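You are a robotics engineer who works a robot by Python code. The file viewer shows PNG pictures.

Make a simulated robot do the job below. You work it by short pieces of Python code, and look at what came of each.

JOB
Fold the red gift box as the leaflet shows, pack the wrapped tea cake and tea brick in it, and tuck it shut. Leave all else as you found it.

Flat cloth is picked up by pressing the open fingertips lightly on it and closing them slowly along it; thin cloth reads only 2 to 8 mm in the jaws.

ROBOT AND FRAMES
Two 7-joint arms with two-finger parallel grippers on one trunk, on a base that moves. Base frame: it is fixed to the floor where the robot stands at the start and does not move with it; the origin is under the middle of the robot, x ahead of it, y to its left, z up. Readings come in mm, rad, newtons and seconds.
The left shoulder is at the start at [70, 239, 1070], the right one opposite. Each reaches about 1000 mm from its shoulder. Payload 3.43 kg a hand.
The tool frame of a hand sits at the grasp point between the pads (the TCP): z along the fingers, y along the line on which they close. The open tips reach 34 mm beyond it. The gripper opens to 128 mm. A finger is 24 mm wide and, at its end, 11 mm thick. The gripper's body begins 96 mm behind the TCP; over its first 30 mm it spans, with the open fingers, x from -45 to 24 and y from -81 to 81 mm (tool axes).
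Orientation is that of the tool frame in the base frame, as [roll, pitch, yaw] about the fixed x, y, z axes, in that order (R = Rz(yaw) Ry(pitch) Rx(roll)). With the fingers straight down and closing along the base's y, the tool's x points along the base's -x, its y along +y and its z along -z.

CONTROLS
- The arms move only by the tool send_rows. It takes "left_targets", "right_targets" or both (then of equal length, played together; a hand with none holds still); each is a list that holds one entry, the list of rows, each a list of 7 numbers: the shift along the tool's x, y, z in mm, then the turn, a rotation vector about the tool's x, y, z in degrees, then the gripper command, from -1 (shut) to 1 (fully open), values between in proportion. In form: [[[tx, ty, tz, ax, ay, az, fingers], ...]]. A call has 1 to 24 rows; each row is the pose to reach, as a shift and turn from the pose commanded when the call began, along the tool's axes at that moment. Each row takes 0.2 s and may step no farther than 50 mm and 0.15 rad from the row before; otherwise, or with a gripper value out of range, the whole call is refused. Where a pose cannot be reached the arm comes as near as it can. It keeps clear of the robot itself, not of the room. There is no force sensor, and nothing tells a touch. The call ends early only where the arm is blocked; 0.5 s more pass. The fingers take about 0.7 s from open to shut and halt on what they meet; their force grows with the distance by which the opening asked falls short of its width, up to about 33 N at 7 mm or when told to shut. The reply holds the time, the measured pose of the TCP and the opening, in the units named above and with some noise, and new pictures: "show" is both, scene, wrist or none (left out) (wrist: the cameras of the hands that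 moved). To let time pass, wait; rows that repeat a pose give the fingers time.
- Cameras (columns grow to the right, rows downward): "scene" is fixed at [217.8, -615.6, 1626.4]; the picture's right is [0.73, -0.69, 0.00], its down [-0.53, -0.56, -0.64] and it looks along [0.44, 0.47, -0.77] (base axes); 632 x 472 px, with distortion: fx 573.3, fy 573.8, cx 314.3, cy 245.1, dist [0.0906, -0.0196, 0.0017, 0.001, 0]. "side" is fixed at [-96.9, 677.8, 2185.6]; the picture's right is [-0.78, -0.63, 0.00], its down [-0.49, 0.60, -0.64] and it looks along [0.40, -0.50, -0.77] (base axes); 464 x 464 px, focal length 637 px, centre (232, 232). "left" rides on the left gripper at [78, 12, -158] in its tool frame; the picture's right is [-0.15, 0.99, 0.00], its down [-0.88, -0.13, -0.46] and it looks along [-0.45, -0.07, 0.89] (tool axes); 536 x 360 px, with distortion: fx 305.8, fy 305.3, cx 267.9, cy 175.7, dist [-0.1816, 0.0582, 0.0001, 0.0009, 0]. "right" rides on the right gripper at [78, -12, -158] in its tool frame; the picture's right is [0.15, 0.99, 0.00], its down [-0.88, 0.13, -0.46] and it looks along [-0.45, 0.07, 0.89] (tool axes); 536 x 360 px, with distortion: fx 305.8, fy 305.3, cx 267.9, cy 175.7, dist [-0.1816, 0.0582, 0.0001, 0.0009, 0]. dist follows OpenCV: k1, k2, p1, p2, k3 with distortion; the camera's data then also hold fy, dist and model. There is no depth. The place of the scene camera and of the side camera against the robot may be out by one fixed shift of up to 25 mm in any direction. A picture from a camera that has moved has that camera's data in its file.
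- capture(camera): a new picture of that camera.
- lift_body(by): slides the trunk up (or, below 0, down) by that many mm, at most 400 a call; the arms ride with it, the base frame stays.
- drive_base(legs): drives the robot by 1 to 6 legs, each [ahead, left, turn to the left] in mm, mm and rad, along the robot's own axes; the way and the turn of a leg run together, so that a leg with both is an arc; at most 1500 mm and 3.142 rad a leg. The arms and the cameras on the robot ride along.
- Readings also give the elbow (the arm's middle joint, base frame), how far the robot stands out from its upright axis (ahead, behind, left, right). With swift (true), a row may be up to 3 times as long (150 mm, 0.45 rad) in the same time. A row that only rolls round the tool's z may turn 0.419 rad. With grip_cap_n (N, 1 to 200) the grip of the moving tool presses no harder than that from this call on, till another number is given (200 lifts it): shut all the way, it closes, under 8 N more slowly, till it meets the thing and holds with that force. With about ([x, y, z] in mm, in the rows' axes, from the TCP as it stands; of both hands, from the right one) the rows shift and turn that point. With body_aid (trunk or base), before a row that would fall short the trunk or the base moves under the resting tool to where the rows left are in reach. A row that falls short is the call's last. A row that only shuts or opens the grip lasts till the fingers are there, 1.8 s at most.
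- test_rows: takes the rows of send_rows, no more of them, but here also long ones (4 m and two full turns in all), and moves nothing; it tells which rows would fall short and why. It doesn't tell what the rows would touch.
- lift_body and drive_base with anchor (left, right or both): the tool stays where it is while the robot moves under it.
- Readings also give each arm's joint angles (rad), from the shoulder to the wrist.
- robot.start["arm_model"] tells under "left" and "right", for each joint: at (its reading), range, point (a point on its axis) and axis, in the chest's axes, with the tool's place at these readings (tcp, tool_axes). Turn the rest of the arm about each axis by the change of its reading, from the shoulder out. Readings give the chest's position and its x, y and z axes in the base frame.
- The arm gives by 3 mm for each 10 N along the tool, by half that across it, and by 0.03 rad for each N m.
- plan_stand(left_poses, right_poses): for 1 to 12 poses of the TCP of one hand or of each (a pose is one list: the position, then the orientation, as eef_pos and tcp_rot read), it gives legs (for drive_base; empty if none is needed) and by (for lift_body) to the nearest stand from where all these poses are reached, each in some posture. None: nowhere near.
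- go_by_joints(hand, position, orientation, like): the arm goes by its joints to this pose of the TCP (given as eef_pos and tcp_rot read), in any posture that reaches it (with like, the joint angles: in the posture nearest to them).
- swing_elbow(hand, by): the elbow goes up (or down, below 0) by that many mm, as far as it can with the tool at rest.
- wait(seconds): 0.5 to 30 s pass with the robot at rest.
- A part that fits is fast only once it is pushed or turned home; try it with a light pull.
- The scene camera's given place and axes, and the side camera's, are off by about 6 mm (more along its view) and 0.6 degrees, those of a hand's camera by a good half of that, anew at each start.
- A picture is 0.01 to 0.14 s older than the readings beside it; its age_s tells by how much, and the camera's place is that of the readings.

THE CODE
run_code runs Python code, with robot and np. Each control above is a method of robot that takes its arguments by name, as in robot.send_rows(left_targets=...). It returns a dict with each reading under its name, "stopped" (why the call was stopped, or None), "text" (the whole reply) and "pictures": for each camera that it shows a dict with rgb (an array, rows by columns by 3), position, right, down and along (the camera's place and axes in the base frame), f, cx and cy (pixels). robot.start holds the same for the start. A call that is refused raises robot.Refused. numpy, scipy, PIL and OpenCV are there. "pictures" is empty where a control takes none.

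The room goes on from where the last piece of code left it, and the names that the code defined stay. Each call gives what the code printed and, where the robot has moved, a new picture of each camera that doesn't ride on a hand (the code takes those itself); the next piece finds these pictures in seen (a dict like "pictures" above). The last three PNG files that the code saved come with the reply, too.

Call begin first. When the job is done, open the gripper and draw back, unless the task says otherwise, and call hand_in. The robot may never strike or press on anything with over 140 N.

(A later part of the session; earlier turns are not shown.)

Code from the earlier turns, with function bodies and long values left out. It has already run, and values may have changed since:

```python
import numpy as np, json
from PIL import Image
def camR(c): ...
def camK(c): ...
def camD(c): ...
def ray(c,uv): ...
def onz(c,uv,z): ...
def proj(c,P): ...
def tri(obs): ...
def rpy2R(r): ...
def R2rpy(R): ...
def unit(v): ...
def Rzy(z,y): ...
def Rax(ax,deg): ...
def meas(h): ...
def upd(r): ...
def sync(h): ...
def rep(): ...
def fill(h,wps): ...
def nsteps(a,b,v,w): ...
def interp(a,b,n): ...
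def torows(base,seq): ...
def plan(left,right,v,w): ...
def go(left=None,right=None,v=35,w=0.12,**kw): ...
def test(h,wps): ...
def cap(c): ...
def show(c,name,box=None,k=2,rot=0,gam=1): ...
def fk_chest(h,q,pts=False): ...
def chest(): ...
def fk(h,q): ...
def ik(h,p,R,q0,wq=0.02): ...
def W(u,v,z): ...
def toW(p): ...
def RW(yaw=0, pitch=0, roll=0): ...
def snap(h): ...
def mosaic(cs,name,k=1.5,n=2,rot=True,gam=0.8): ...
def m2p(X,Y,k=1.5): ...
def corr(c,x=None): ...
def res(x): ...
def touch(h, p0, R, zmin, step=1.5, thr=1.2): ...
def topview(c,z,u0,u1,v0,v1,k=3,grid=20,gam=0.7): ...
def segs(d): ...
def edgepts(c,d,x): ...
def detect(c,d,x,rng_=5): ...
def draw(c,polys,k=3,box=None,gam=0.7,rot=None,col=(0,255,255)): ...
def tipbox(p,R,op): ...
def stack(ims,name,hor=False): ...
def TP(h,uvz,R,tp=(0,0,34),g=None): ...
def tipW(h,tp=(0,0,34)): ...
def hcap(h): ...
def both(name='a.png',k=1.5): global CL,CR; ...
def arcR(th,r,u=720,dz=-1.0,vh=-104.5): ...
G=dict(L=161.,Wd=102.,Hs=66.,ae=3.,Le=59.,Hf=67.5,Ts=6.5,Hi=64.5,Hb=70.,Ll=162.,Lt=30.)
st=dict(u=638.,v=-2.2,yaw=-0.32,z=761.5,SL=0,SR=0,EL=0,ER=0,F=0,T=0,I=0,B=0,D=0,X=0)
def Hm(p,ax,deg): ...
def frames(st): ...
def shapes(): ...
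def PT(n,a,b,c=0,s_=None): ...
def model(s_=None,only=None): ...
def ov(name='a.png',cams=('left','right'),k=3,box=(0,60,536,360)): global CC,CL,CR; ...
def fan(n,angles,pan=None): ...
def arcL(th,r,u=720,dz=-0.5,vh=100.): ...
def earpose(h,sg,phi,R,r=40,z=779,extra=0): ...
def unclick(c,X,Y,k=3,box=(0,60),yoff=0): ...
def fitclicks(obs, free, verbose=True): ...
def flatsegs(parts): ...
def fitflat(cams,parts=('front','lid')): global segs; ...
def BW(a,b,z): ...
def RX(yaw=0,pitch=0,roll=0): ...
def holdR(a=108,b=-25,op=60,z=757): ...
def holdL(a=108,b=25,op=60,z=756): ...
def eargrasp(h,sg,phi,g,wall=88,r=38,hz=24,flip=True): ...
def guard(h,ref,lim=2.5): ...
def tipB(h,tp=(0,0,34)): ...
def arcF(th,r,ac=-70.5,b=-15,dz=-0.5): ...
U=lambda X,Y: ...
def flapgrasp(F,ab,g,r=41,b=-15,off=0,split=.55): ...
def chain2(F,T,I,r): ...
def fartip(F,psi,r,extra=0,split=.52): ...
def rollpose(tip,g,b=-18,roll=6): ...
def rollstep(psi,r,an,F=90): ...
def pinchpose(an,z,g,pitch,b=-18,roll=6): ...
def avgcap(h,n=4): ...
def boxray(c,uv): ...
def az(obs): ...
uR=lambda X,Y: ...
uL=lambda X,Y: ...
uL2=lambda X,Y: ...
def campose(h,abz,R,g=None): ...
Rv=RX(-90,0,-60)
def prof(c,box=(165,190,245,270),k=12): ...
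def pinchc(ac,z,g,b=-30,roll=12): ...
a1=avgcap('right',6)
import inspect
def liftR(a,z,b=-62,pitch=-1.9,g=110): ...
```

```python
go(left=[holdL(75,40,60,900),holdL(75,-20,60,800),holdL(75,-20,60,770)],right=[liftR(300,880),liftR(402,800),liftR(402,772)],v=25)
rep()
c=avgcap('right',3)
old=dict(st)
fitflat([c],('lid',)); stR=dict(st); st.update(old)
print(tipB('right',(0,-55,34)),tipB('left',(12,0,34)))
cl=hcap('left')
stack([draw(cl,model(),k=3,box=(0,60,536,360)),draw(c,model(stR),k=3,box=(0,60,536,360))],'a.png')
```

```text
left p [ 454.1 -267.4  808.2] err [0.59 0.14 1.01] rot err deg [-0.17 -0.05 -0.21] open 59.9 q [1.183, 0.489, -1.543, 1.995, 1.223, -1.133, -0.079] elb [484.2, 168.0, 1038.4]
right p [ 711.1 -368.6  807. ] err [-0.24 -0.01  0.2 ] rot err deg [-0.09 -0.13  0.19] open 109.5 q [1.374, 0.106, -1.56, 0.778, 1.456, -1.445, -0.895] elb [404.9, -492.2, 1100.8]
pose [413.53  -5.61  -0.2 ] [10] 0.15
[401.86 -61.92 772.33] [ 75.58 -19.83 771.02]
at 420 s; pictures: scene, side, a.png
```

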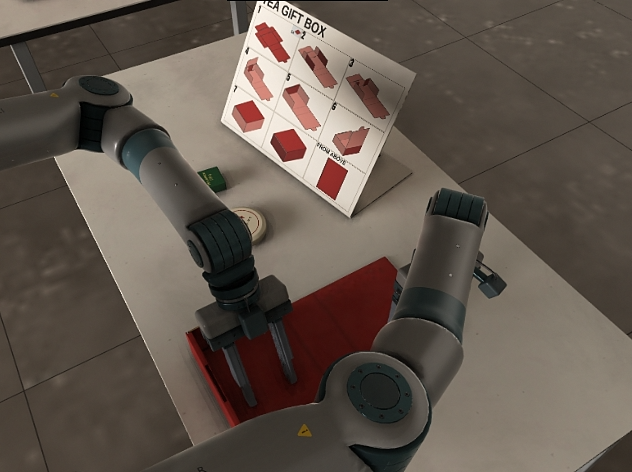

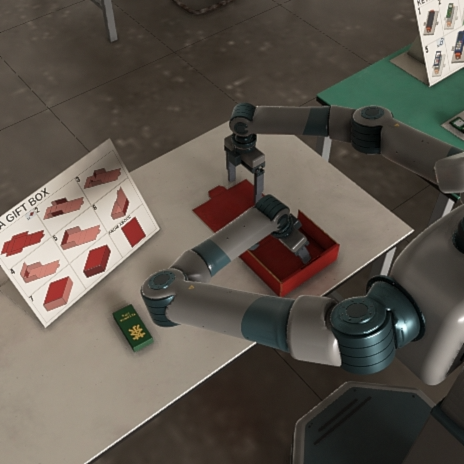

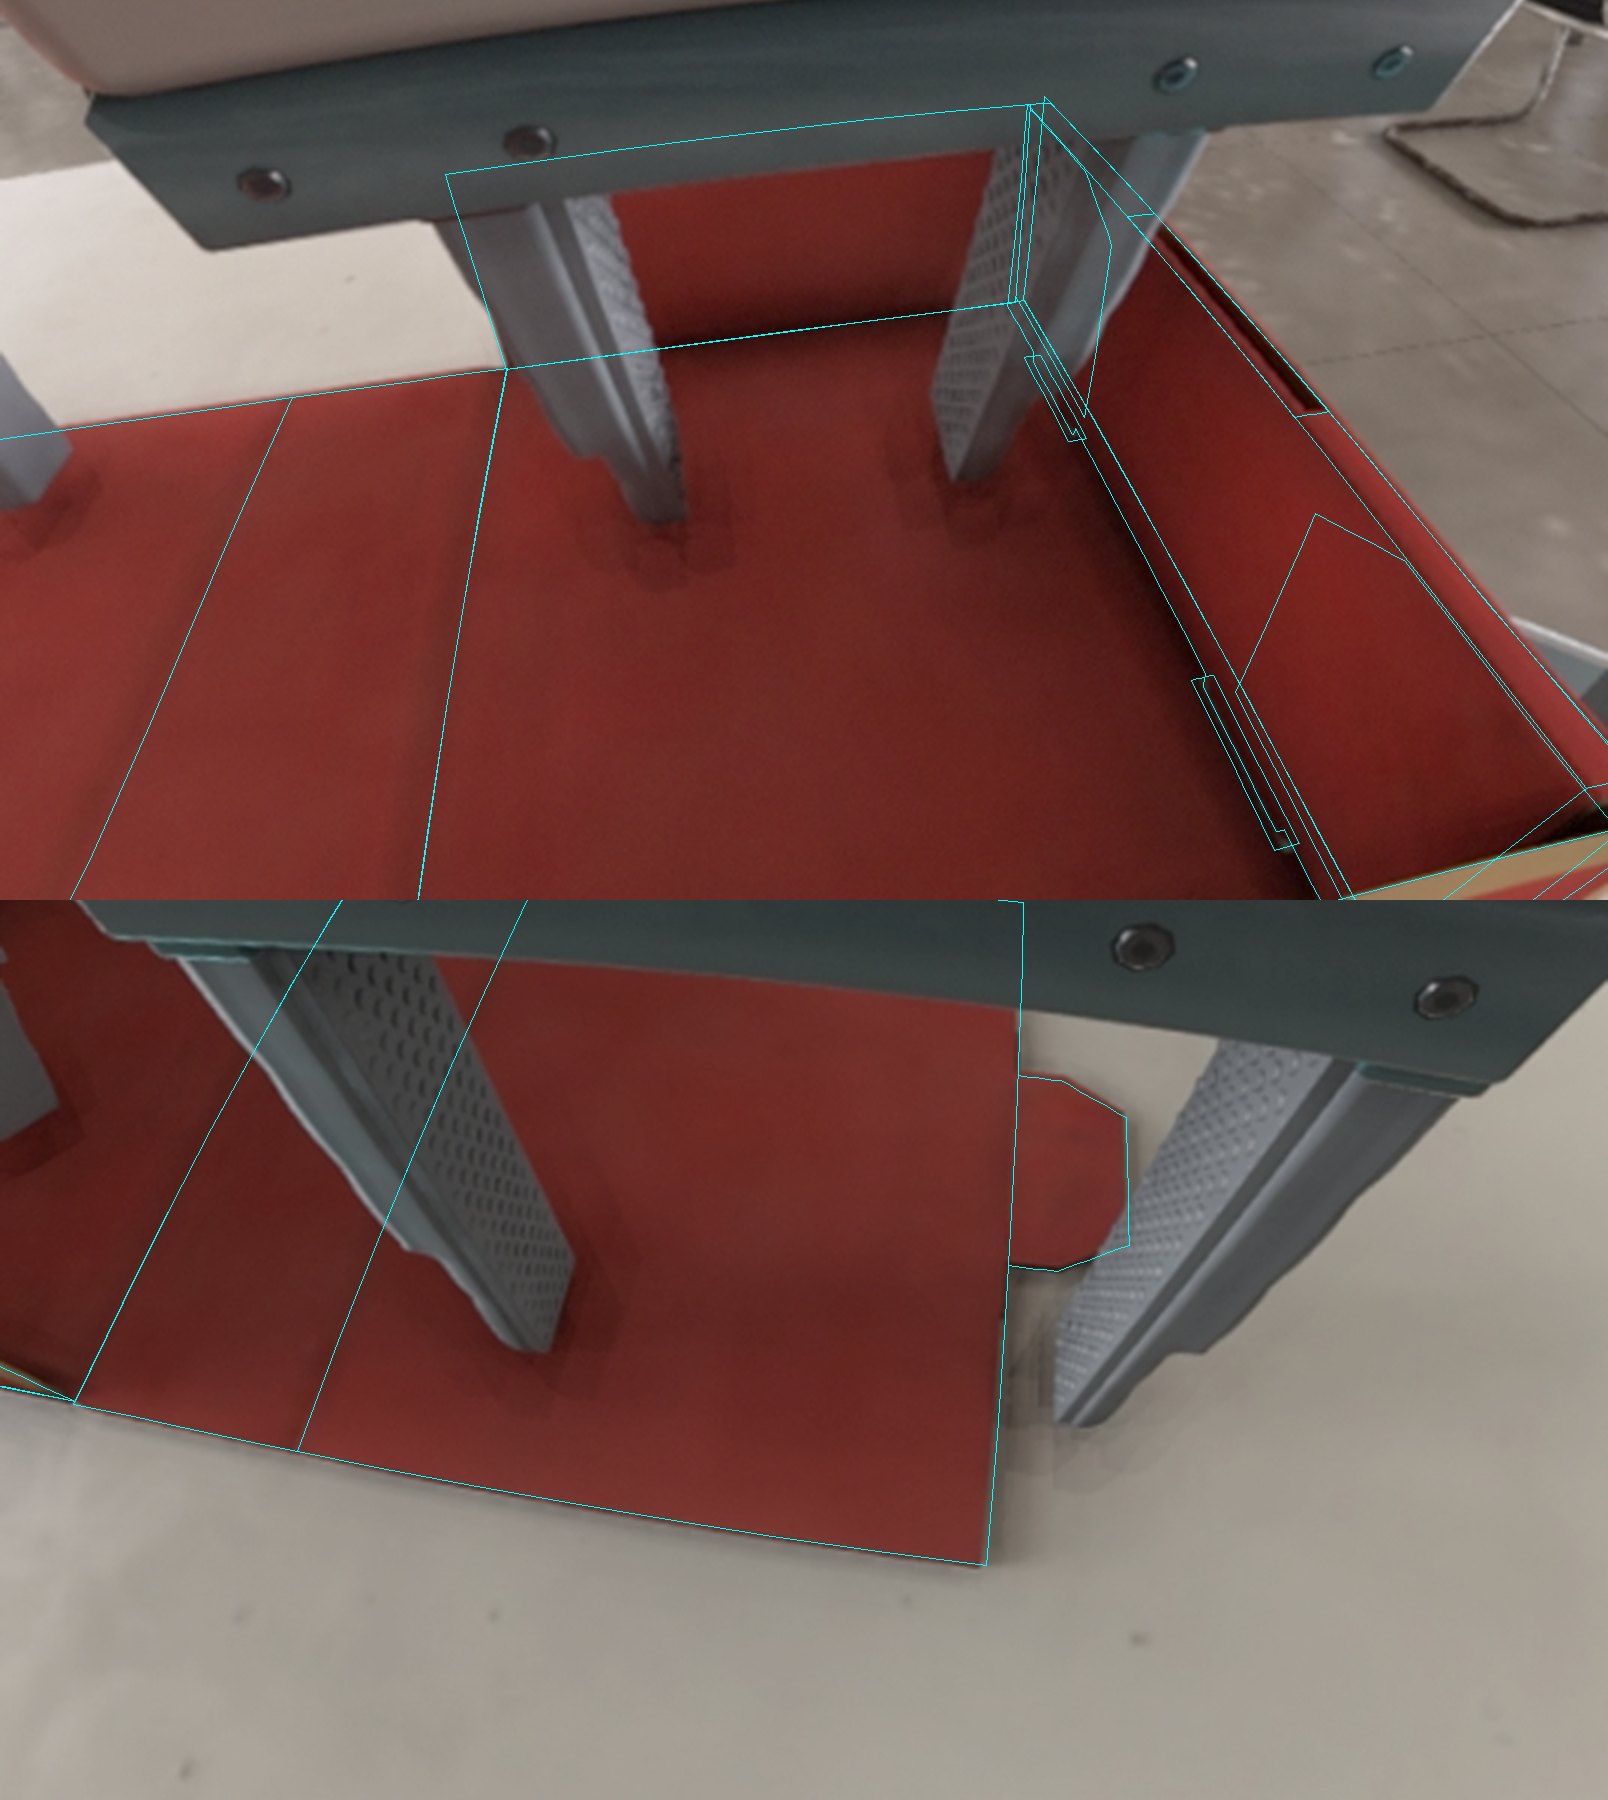

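```python
go(left=[holdL(75,-20,60,756)],right=[liftR(396,764),liftR(396,759.4)],v=5)
refL=meas('left')[0].copy()
print(tipB('right',(0,-55,34)),tipB('left',(12,0,34)))
ims=[]
def snap(h='right',box=(230,110,460,300),k=3): ims.append(draw(hcap(h),[],k=k,box=box))
for a in (392,390,388.5,387.5):
    go(right=[liftR(a,759.5)],v=2);guard('left',refL)
    print(a,tipB('right',(0,-55,34)),meas('right')[2])
snap()
for z in (761,762.5,764,767,771):
    go(right=[liftR(387.5,z)],v=1.5);guard('left',refL)
    print(z,tipB('right',(0,-55,34)),meas('right')[2]); snap()
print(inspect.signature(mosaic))
o=Image.new('RGB',(690*3,570*2))
for i,im in enumerate(ims): o.paste(im,((i%3)*690,(i//3)*570))
o.save('a.png')
```

```text
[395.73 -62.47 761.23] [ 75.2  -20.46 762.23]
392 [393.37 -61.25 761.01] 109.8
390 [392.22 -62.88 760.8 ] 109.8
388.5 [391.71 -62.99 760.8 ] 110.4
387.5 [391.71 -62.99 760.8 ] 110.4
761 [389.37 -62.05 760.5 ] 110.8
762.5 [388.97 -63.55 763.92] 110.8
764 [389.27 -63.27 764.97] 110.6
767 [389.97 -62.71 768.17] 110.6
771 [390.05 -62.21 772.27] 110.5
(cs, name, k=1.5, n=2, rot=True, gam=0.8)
at 427 s; pictures: scene, side
```

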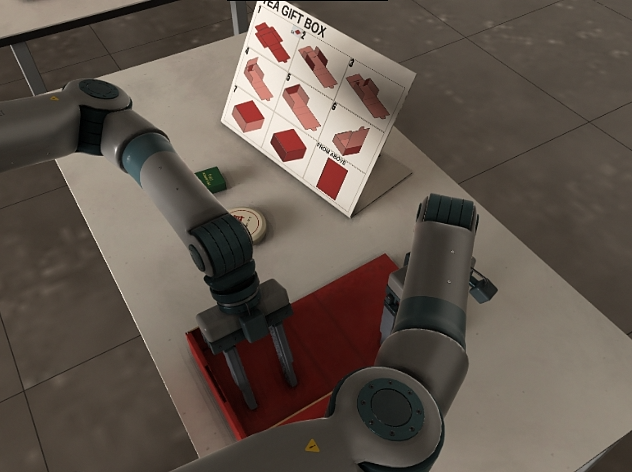

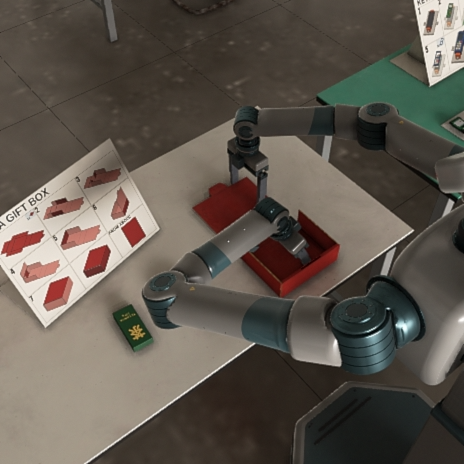

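```python
def grid(ims,name='a.png',n=3,wmax=1600):
    w,h=ims[0].size;m=(len(ims)+n-1)//n
    o=Image.new('RGB',(w*min(n,len(ims)),h*m))
    for i,im in enumerate(ims): o.paste(im,((i%n)*w,(i//n)*h))
    if o.width>wmax: o=o.resize((wmax,int(o.height*wmax/o.width)),Image.LANCZOS)
    o.save(name)
grid(ims,'b.png')
ov('a.png')
```

```text
at 427 s; pictures: b.png, a.png
```

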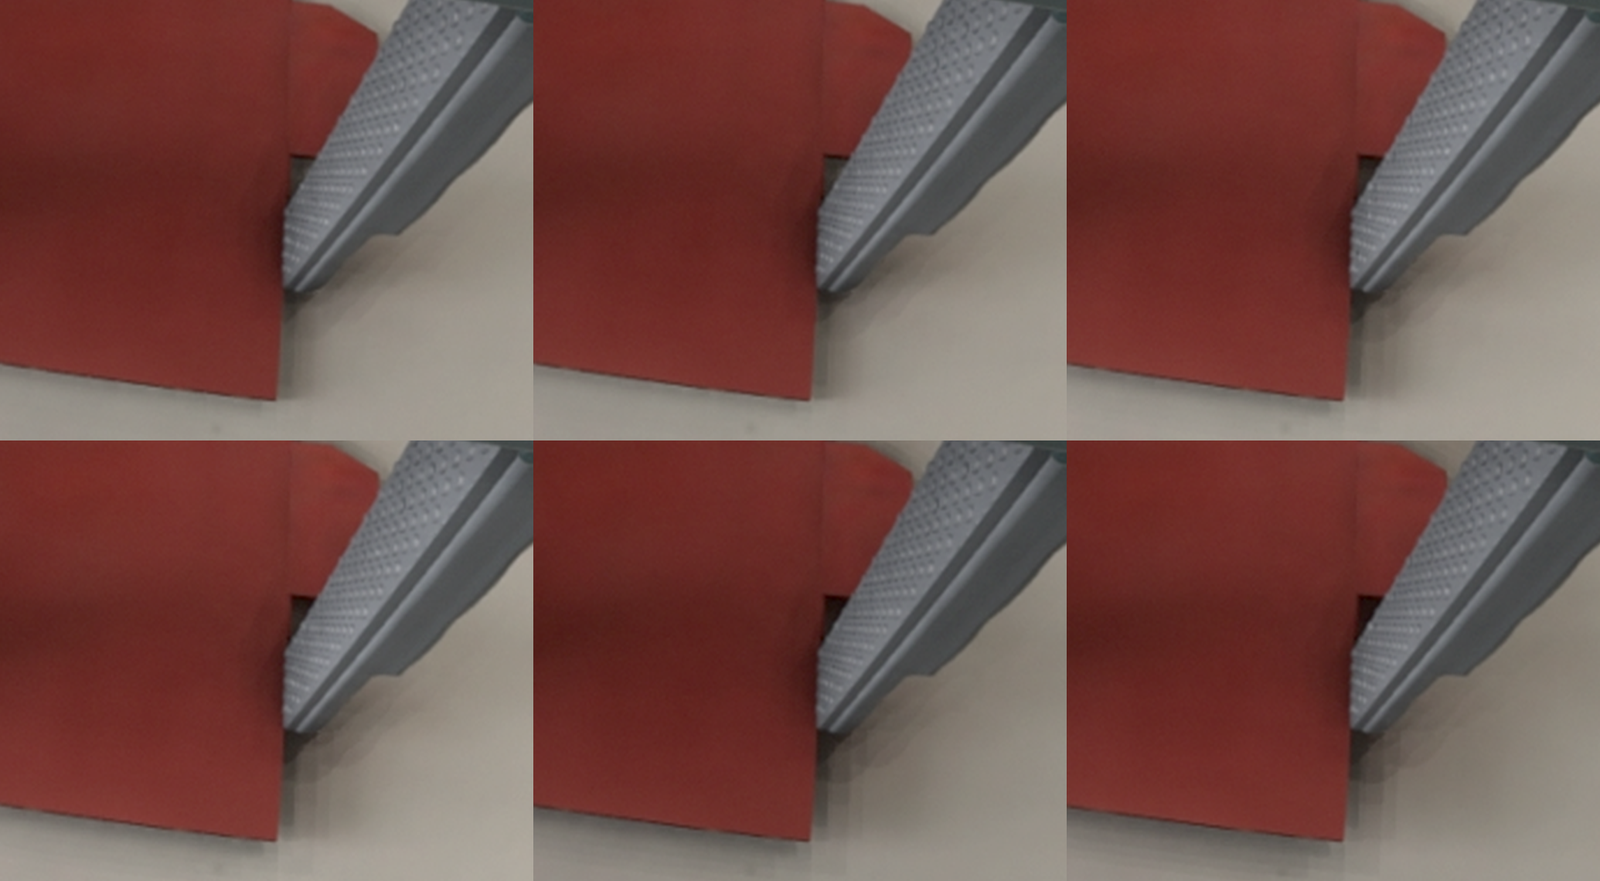

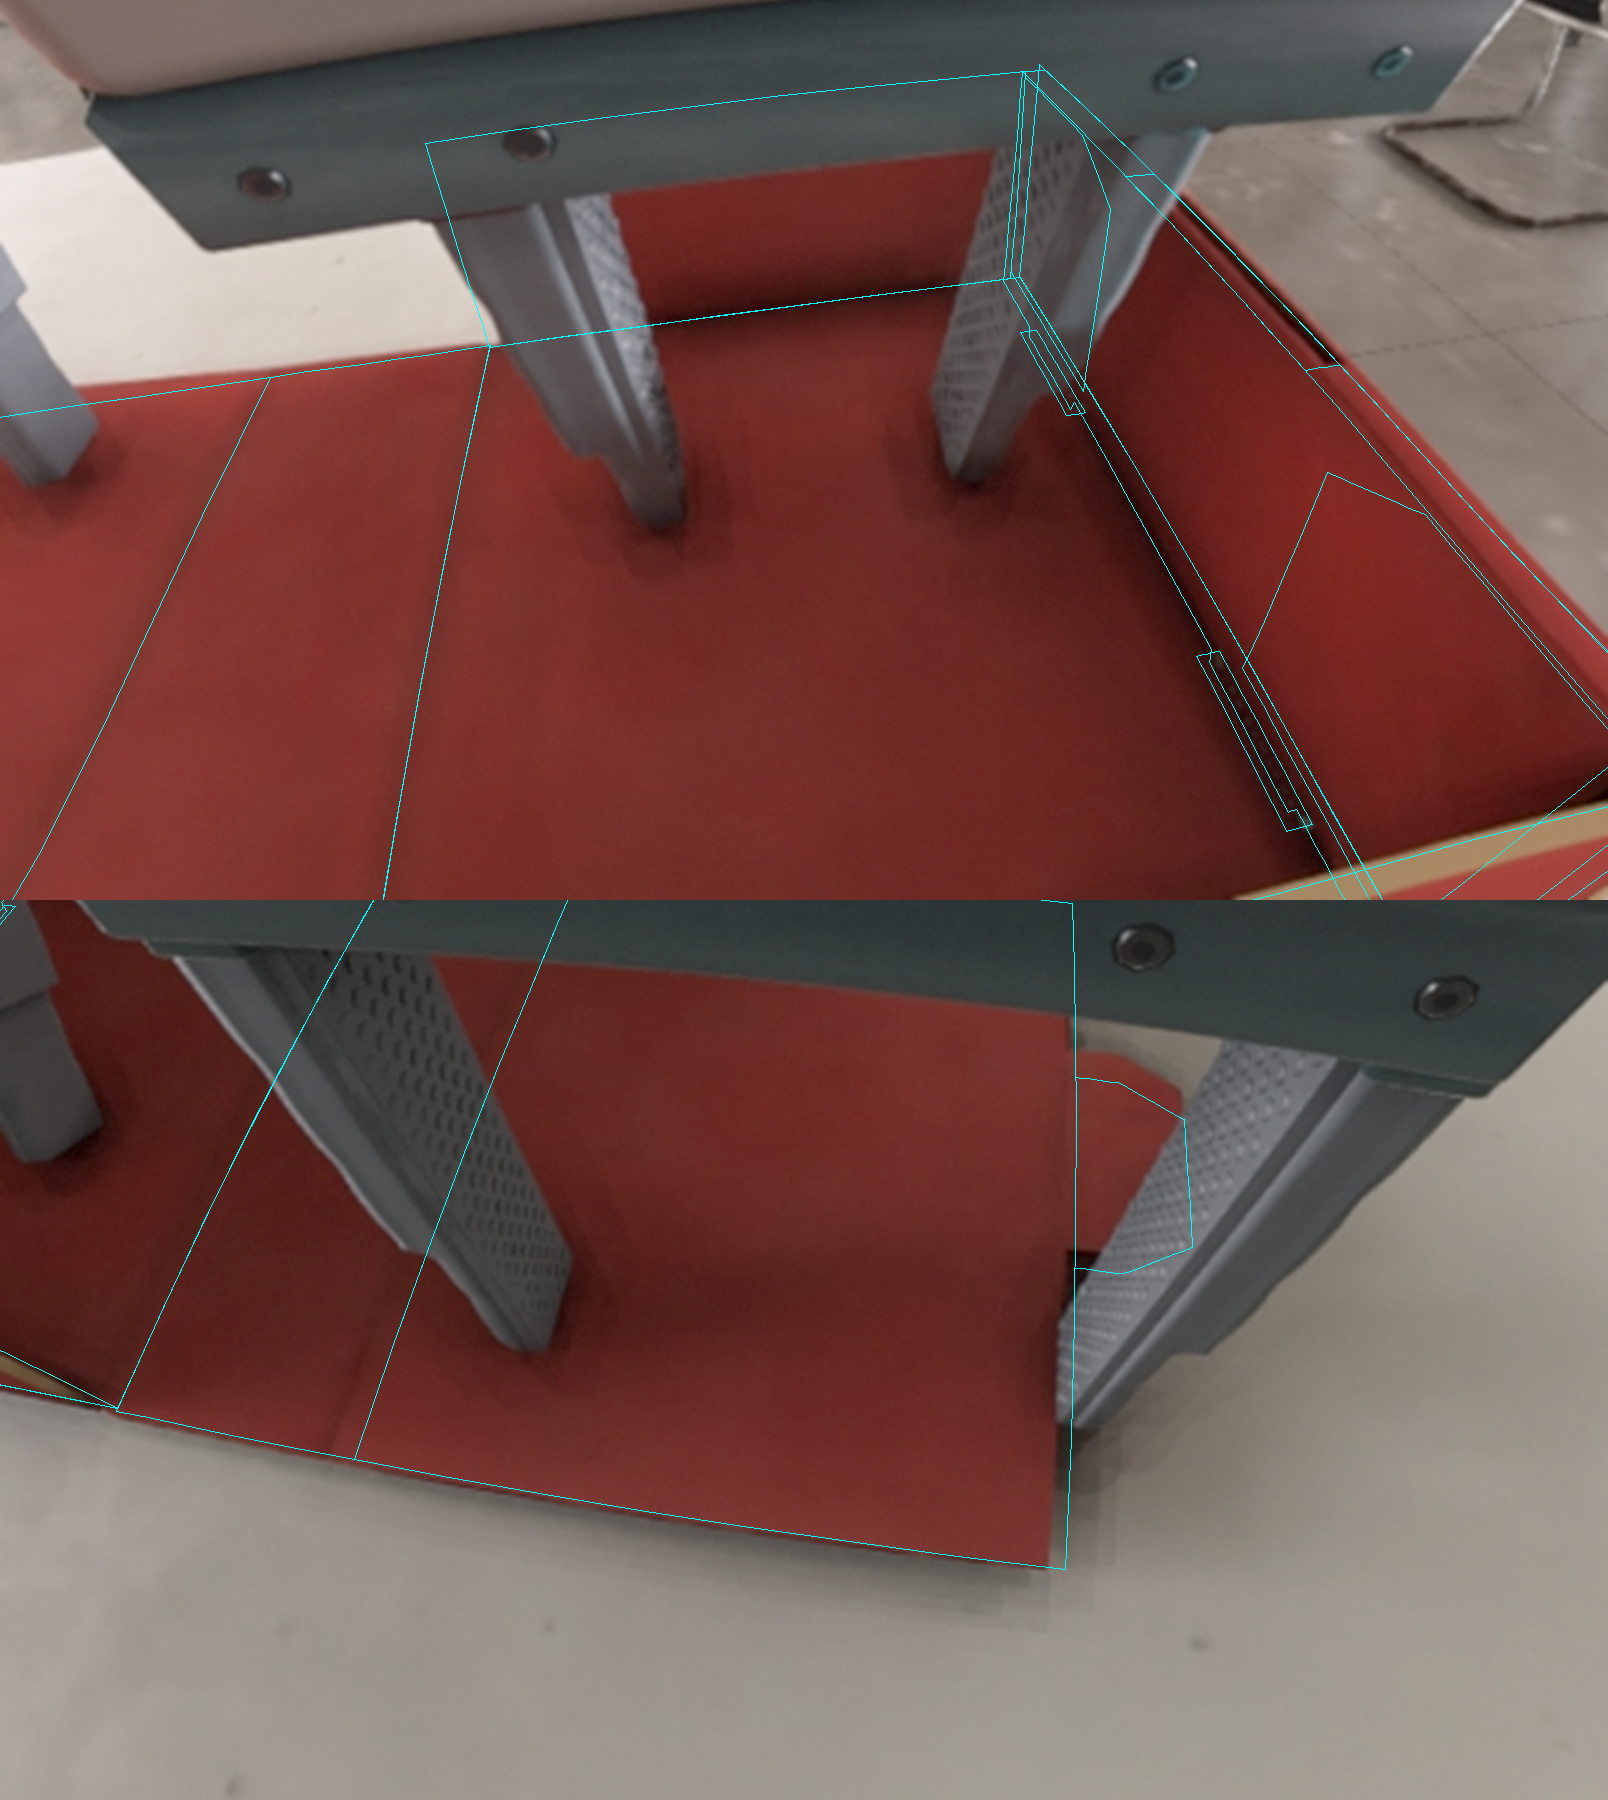

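```python
def arcD(th,r=157.2,dz=-2.0,a0=230.3): return liftR(a0+r*np.cos(np.radians(th)),762+r*np.sin(np.radians(th))+dz)
ims=[]
for ths in ([6,8,10,12,15],[18,21,24,27,30],[33,36,39,42,45,48,51]):
    go(right=[arcD(t,r=157.2+min(t,30)/30*0.8) for t in ths],v=9);guard('left',refL)
    print(ths[-1],tipB('right',(0,-55,34)),meas('right')[2]); snap()
st['D']=51
grid(ims,'b.png');ov('a.png')
```

```text
15 [384.79 -63.11 803.35] 110.9
30 [369.18 -62.95 841.36] 110.7
51 [331.33 -62.96 885.33] 110.1
at 432 s; pictures: scene, side, b.png, a.png
```

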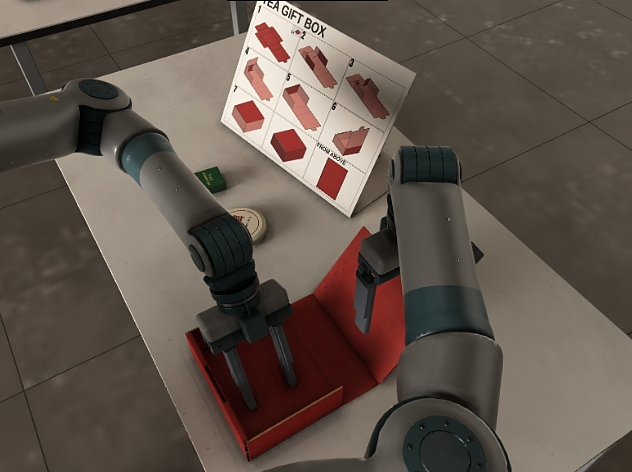

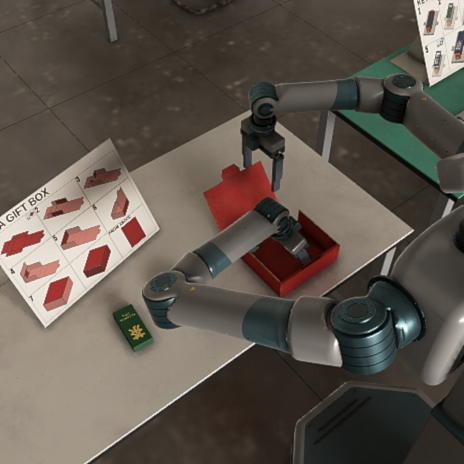

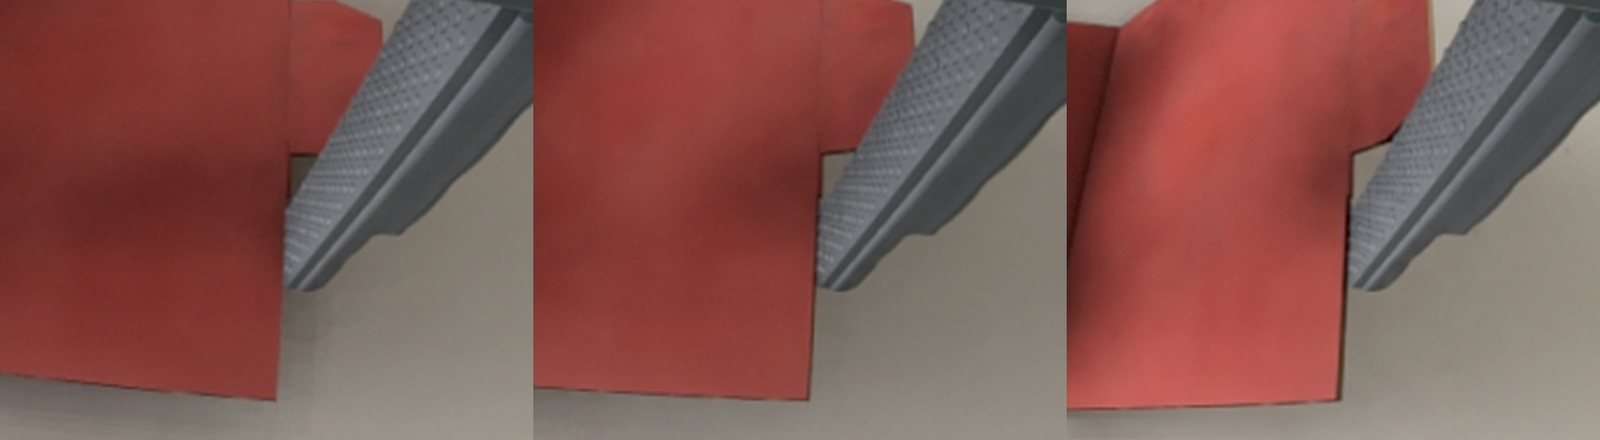

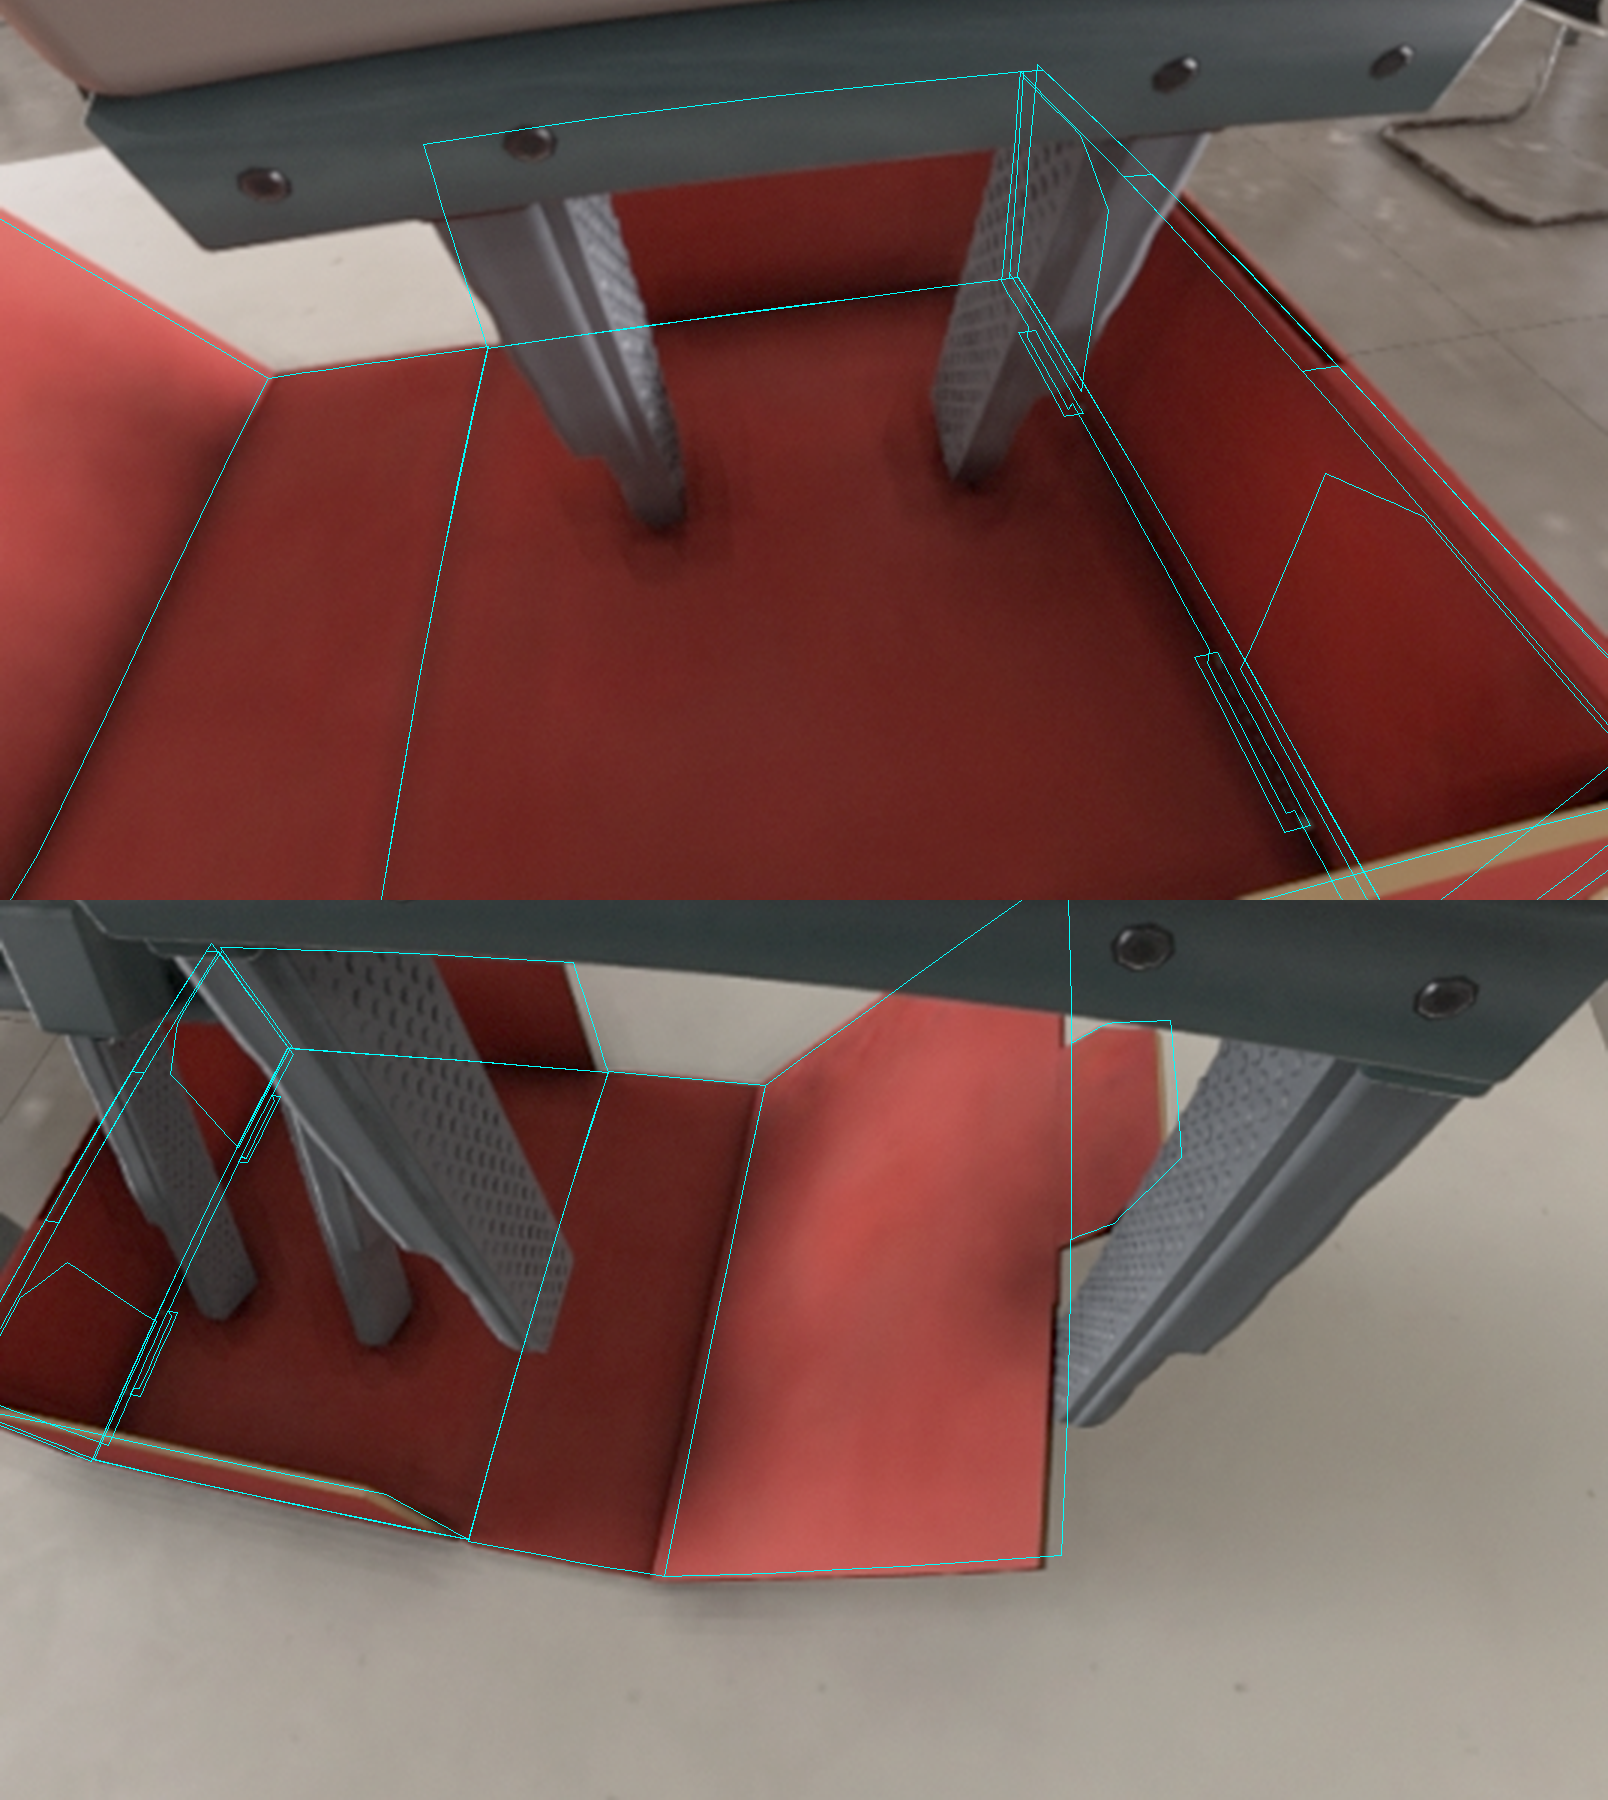

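```python
ims=[]
for ths in ([54,57,60,63,66],[69,72,75,78,81]):
    go(right=[arcD(t,r=158.5,dz=-2-(t-51)/30*22) for t in ths],v=9);guard('left',refL)
    print(ths[-1],tipB('right',(0,-55,34)),meas('right')[2]); snap()
st['D']=81;G['Ll']=160.3;st['u']=414.5
ov('a.png')
```

```text
66 [299.37 -61.9  905.58] 111.1
OFF t: 434.7
left_eef_pos: [452.7, -266.9, 797.5]
left_tcp_rot: [3.139, 0.439, 1.354]
left_opening: 59.9
left_joint angles: [1.178, 0.487, -1.562, 1.97, 1.222, -1.108, -0.098]
left_elbow: [485.0, 168.2, 1035.6]
right_eef_pos: [573.0, -340.0, 946.1]
right_tcp_rot: [-3.09, 0.005, -1.785]
right_opening: 111.1
right_joint angles: [1.546, 0.407, -1.538, 1.665, 1.501, -1.578, -0.309]
right_elbow: [361.2, -613.0, 1175.7]
right joints allow a turn about the tool's z of: [3.316, -2.618]
trunk travel left (down, up): [-664.0, 276.0]
robot x, y, heading: [-22.5, -142.8, -0.208]
stands out: [697.0, 299.0, 475.0, 446.0]
chest position: [-24.0, -143.6, 1184.1]
chest axes: [[0.978, -0.2087, -0.001], [0.2087, 0.978, -0.0002], [0.0011, 0.0, 1.0]]
Traceback (most recent call last):
  File "code85", line 3, in <module>
    go(right=[arcD(t,r=158.5,dz=-2-(t-51)/30*22) for t in ths],v=9);guard('left',refL)
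    ~~^^^^^^^^^^^^^^^^^^^^^^^^^^^^^^^^^^^^^^^^^^^^^^^^^^^^^^^^^^^^^
  File "code3", line 59, in go
    print('OFF',r['text']); raise RuntimeError('off')
                            ^^^^^^^^^^^^^^^^^^^^^^^^^
RuntimeError: off
at 435 s; pictures: scene, side
```

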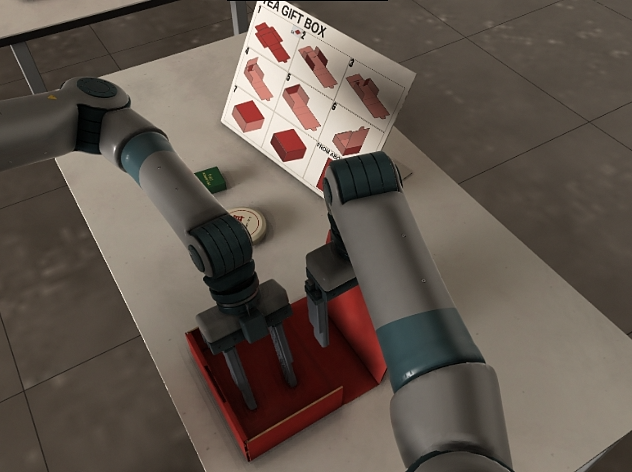

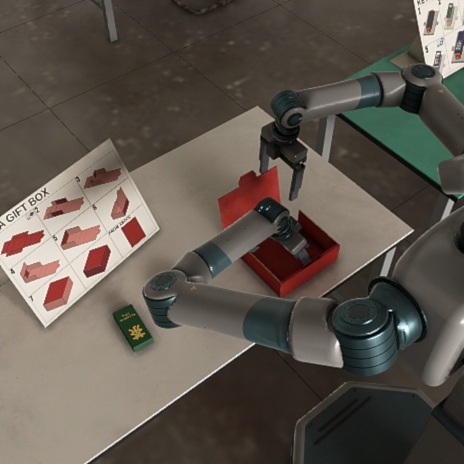

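```python
print(tipB('right',(0,-55,34)))
c0=hcap('right')
go(right=[arcD(81,r=158.5,dz=-4)],v=10)
print(tipB('right',(0,-55,34)),meas('right')[2],meas('left')[0]-refL)
st['D']=81;G['Ll']=160.3;st['u']=414.5
c1=hcap('right')
stack([draw(c,model(),k=3,box=(0,60,536,360)) for c in (c0,c1)],'a.png')
```

```text
[263.58 -62.83 915.98]
[254.42 -62.19 919.23] 110.0 [-0.9  1.  -1.9]
at 436 s; pictures: scene, side, a.png
```

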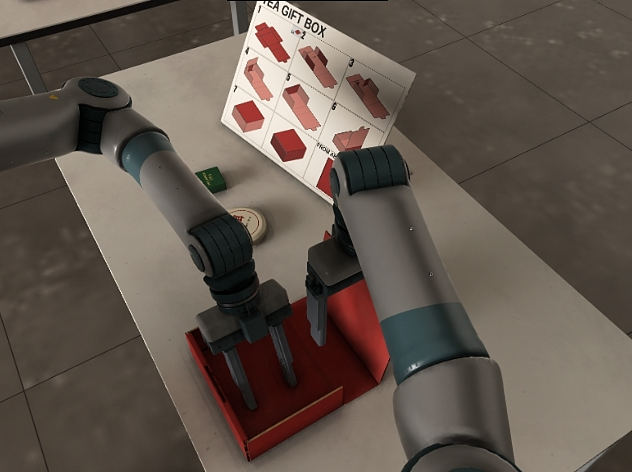

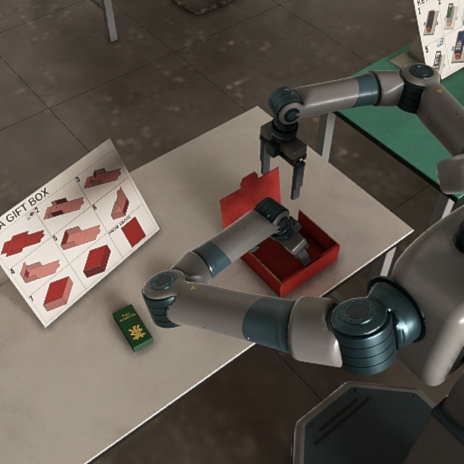

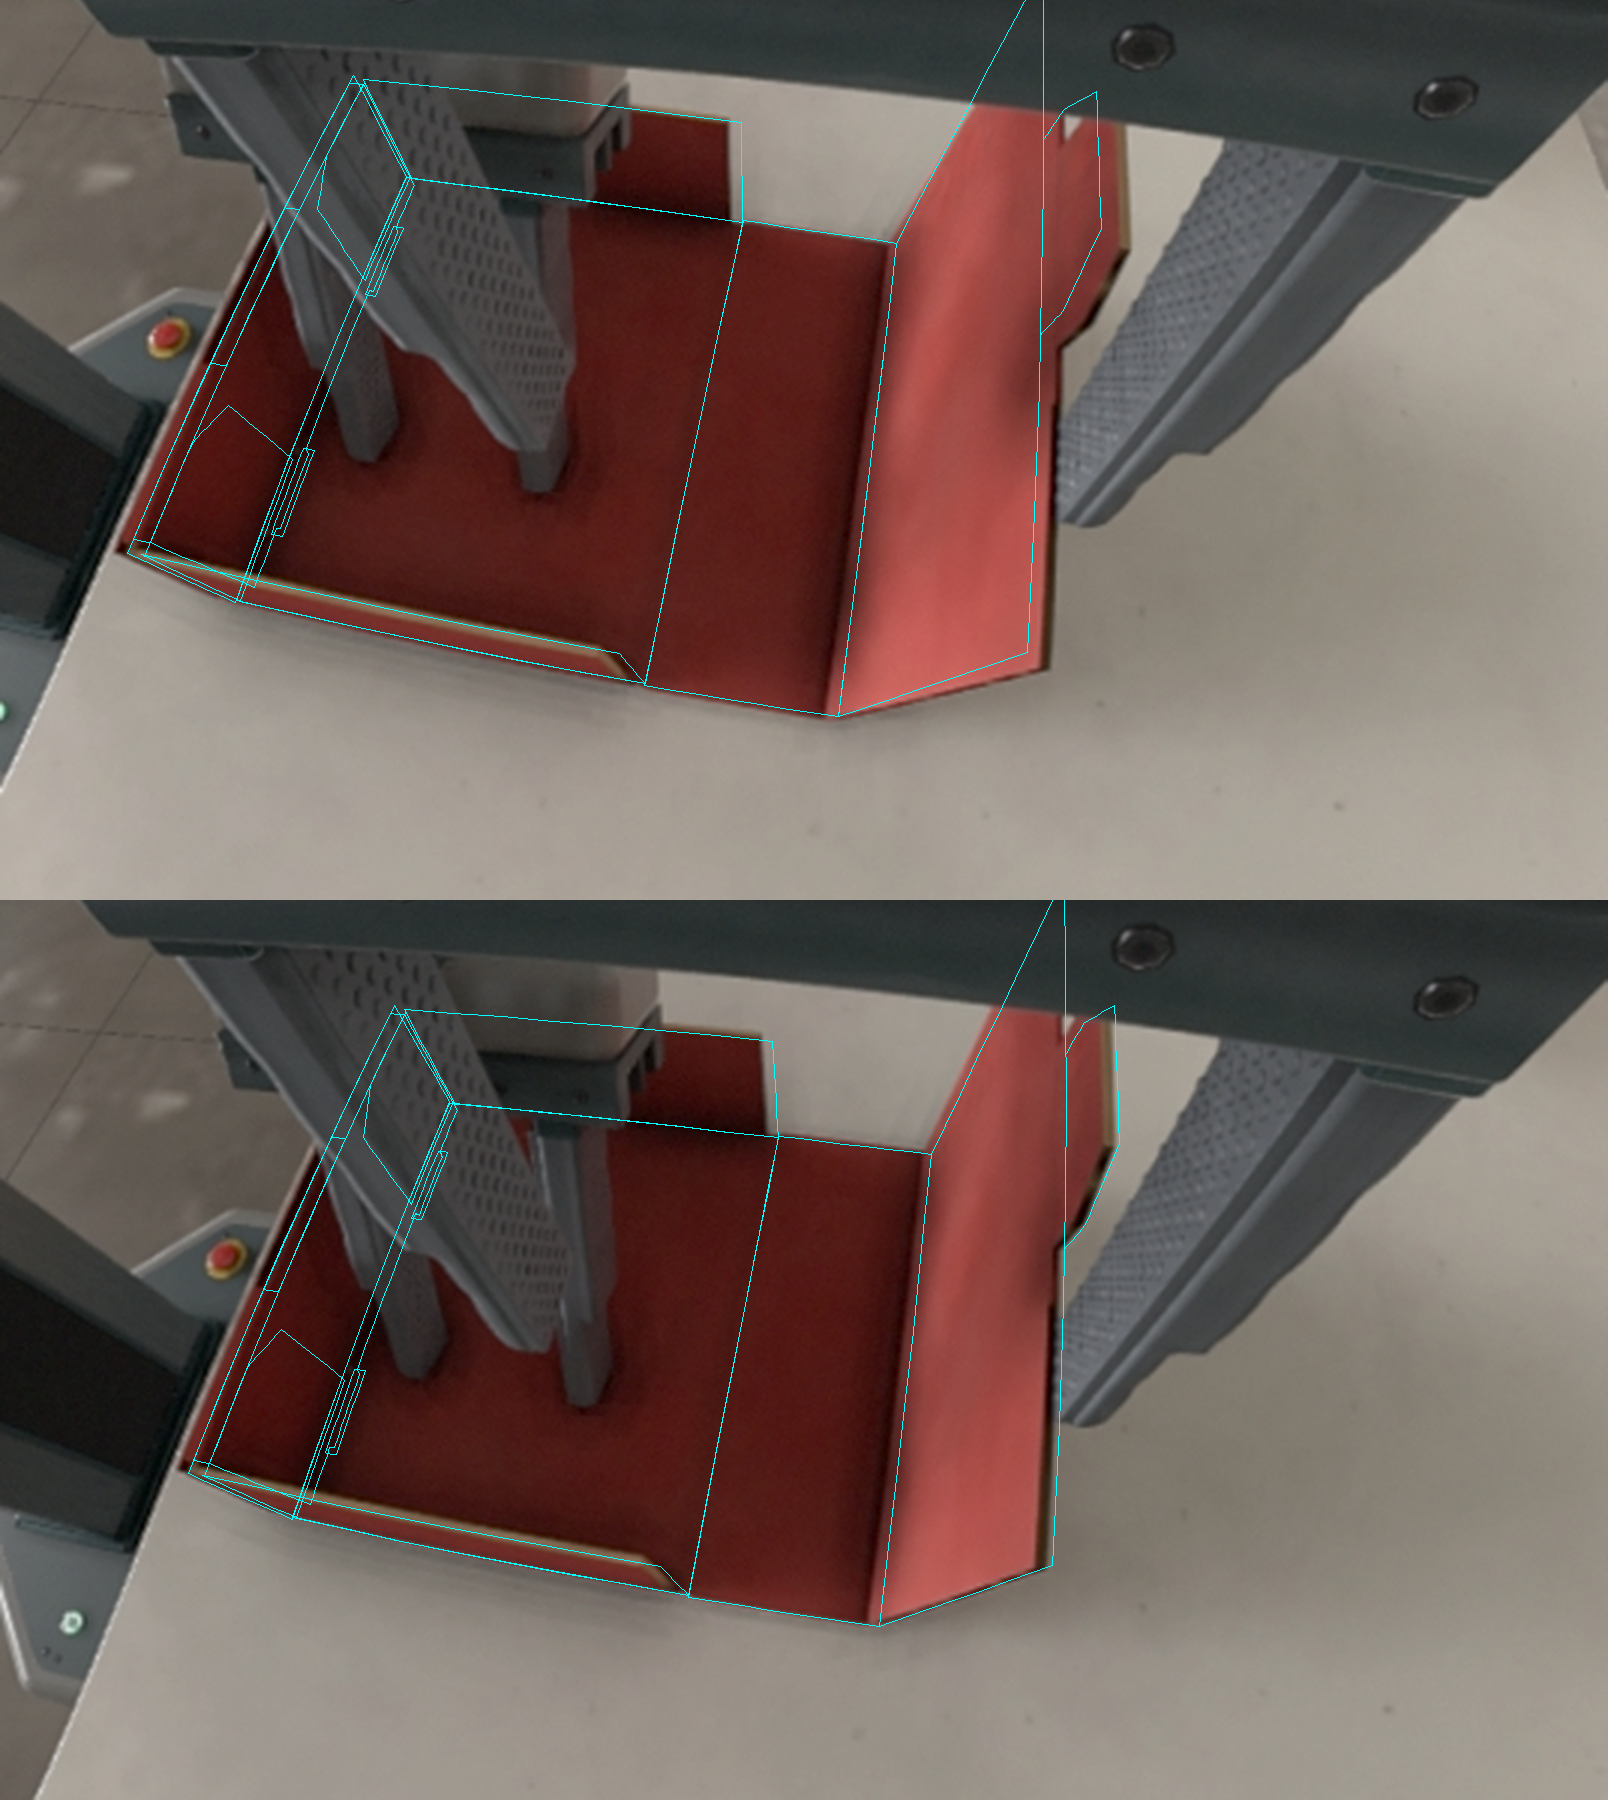

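```python
go(right=[arcD(t,r=158.8,dz=-2.0) for t in range(78,44,-3)]+[arcD(42,r=160),arcD(39,r=162),arcD(35,r=167)],v=9)
print(tipB('right',(0,-55,34)),meas('right')[2],meas('left')[0]-refL)
st['D']=41
ov('a.png')
```

```text
[365.95 -61.2  855.38] 109.7 [-0.6  0.9 -1.9]
at 440 s; pictures: scene, side, a.png
```

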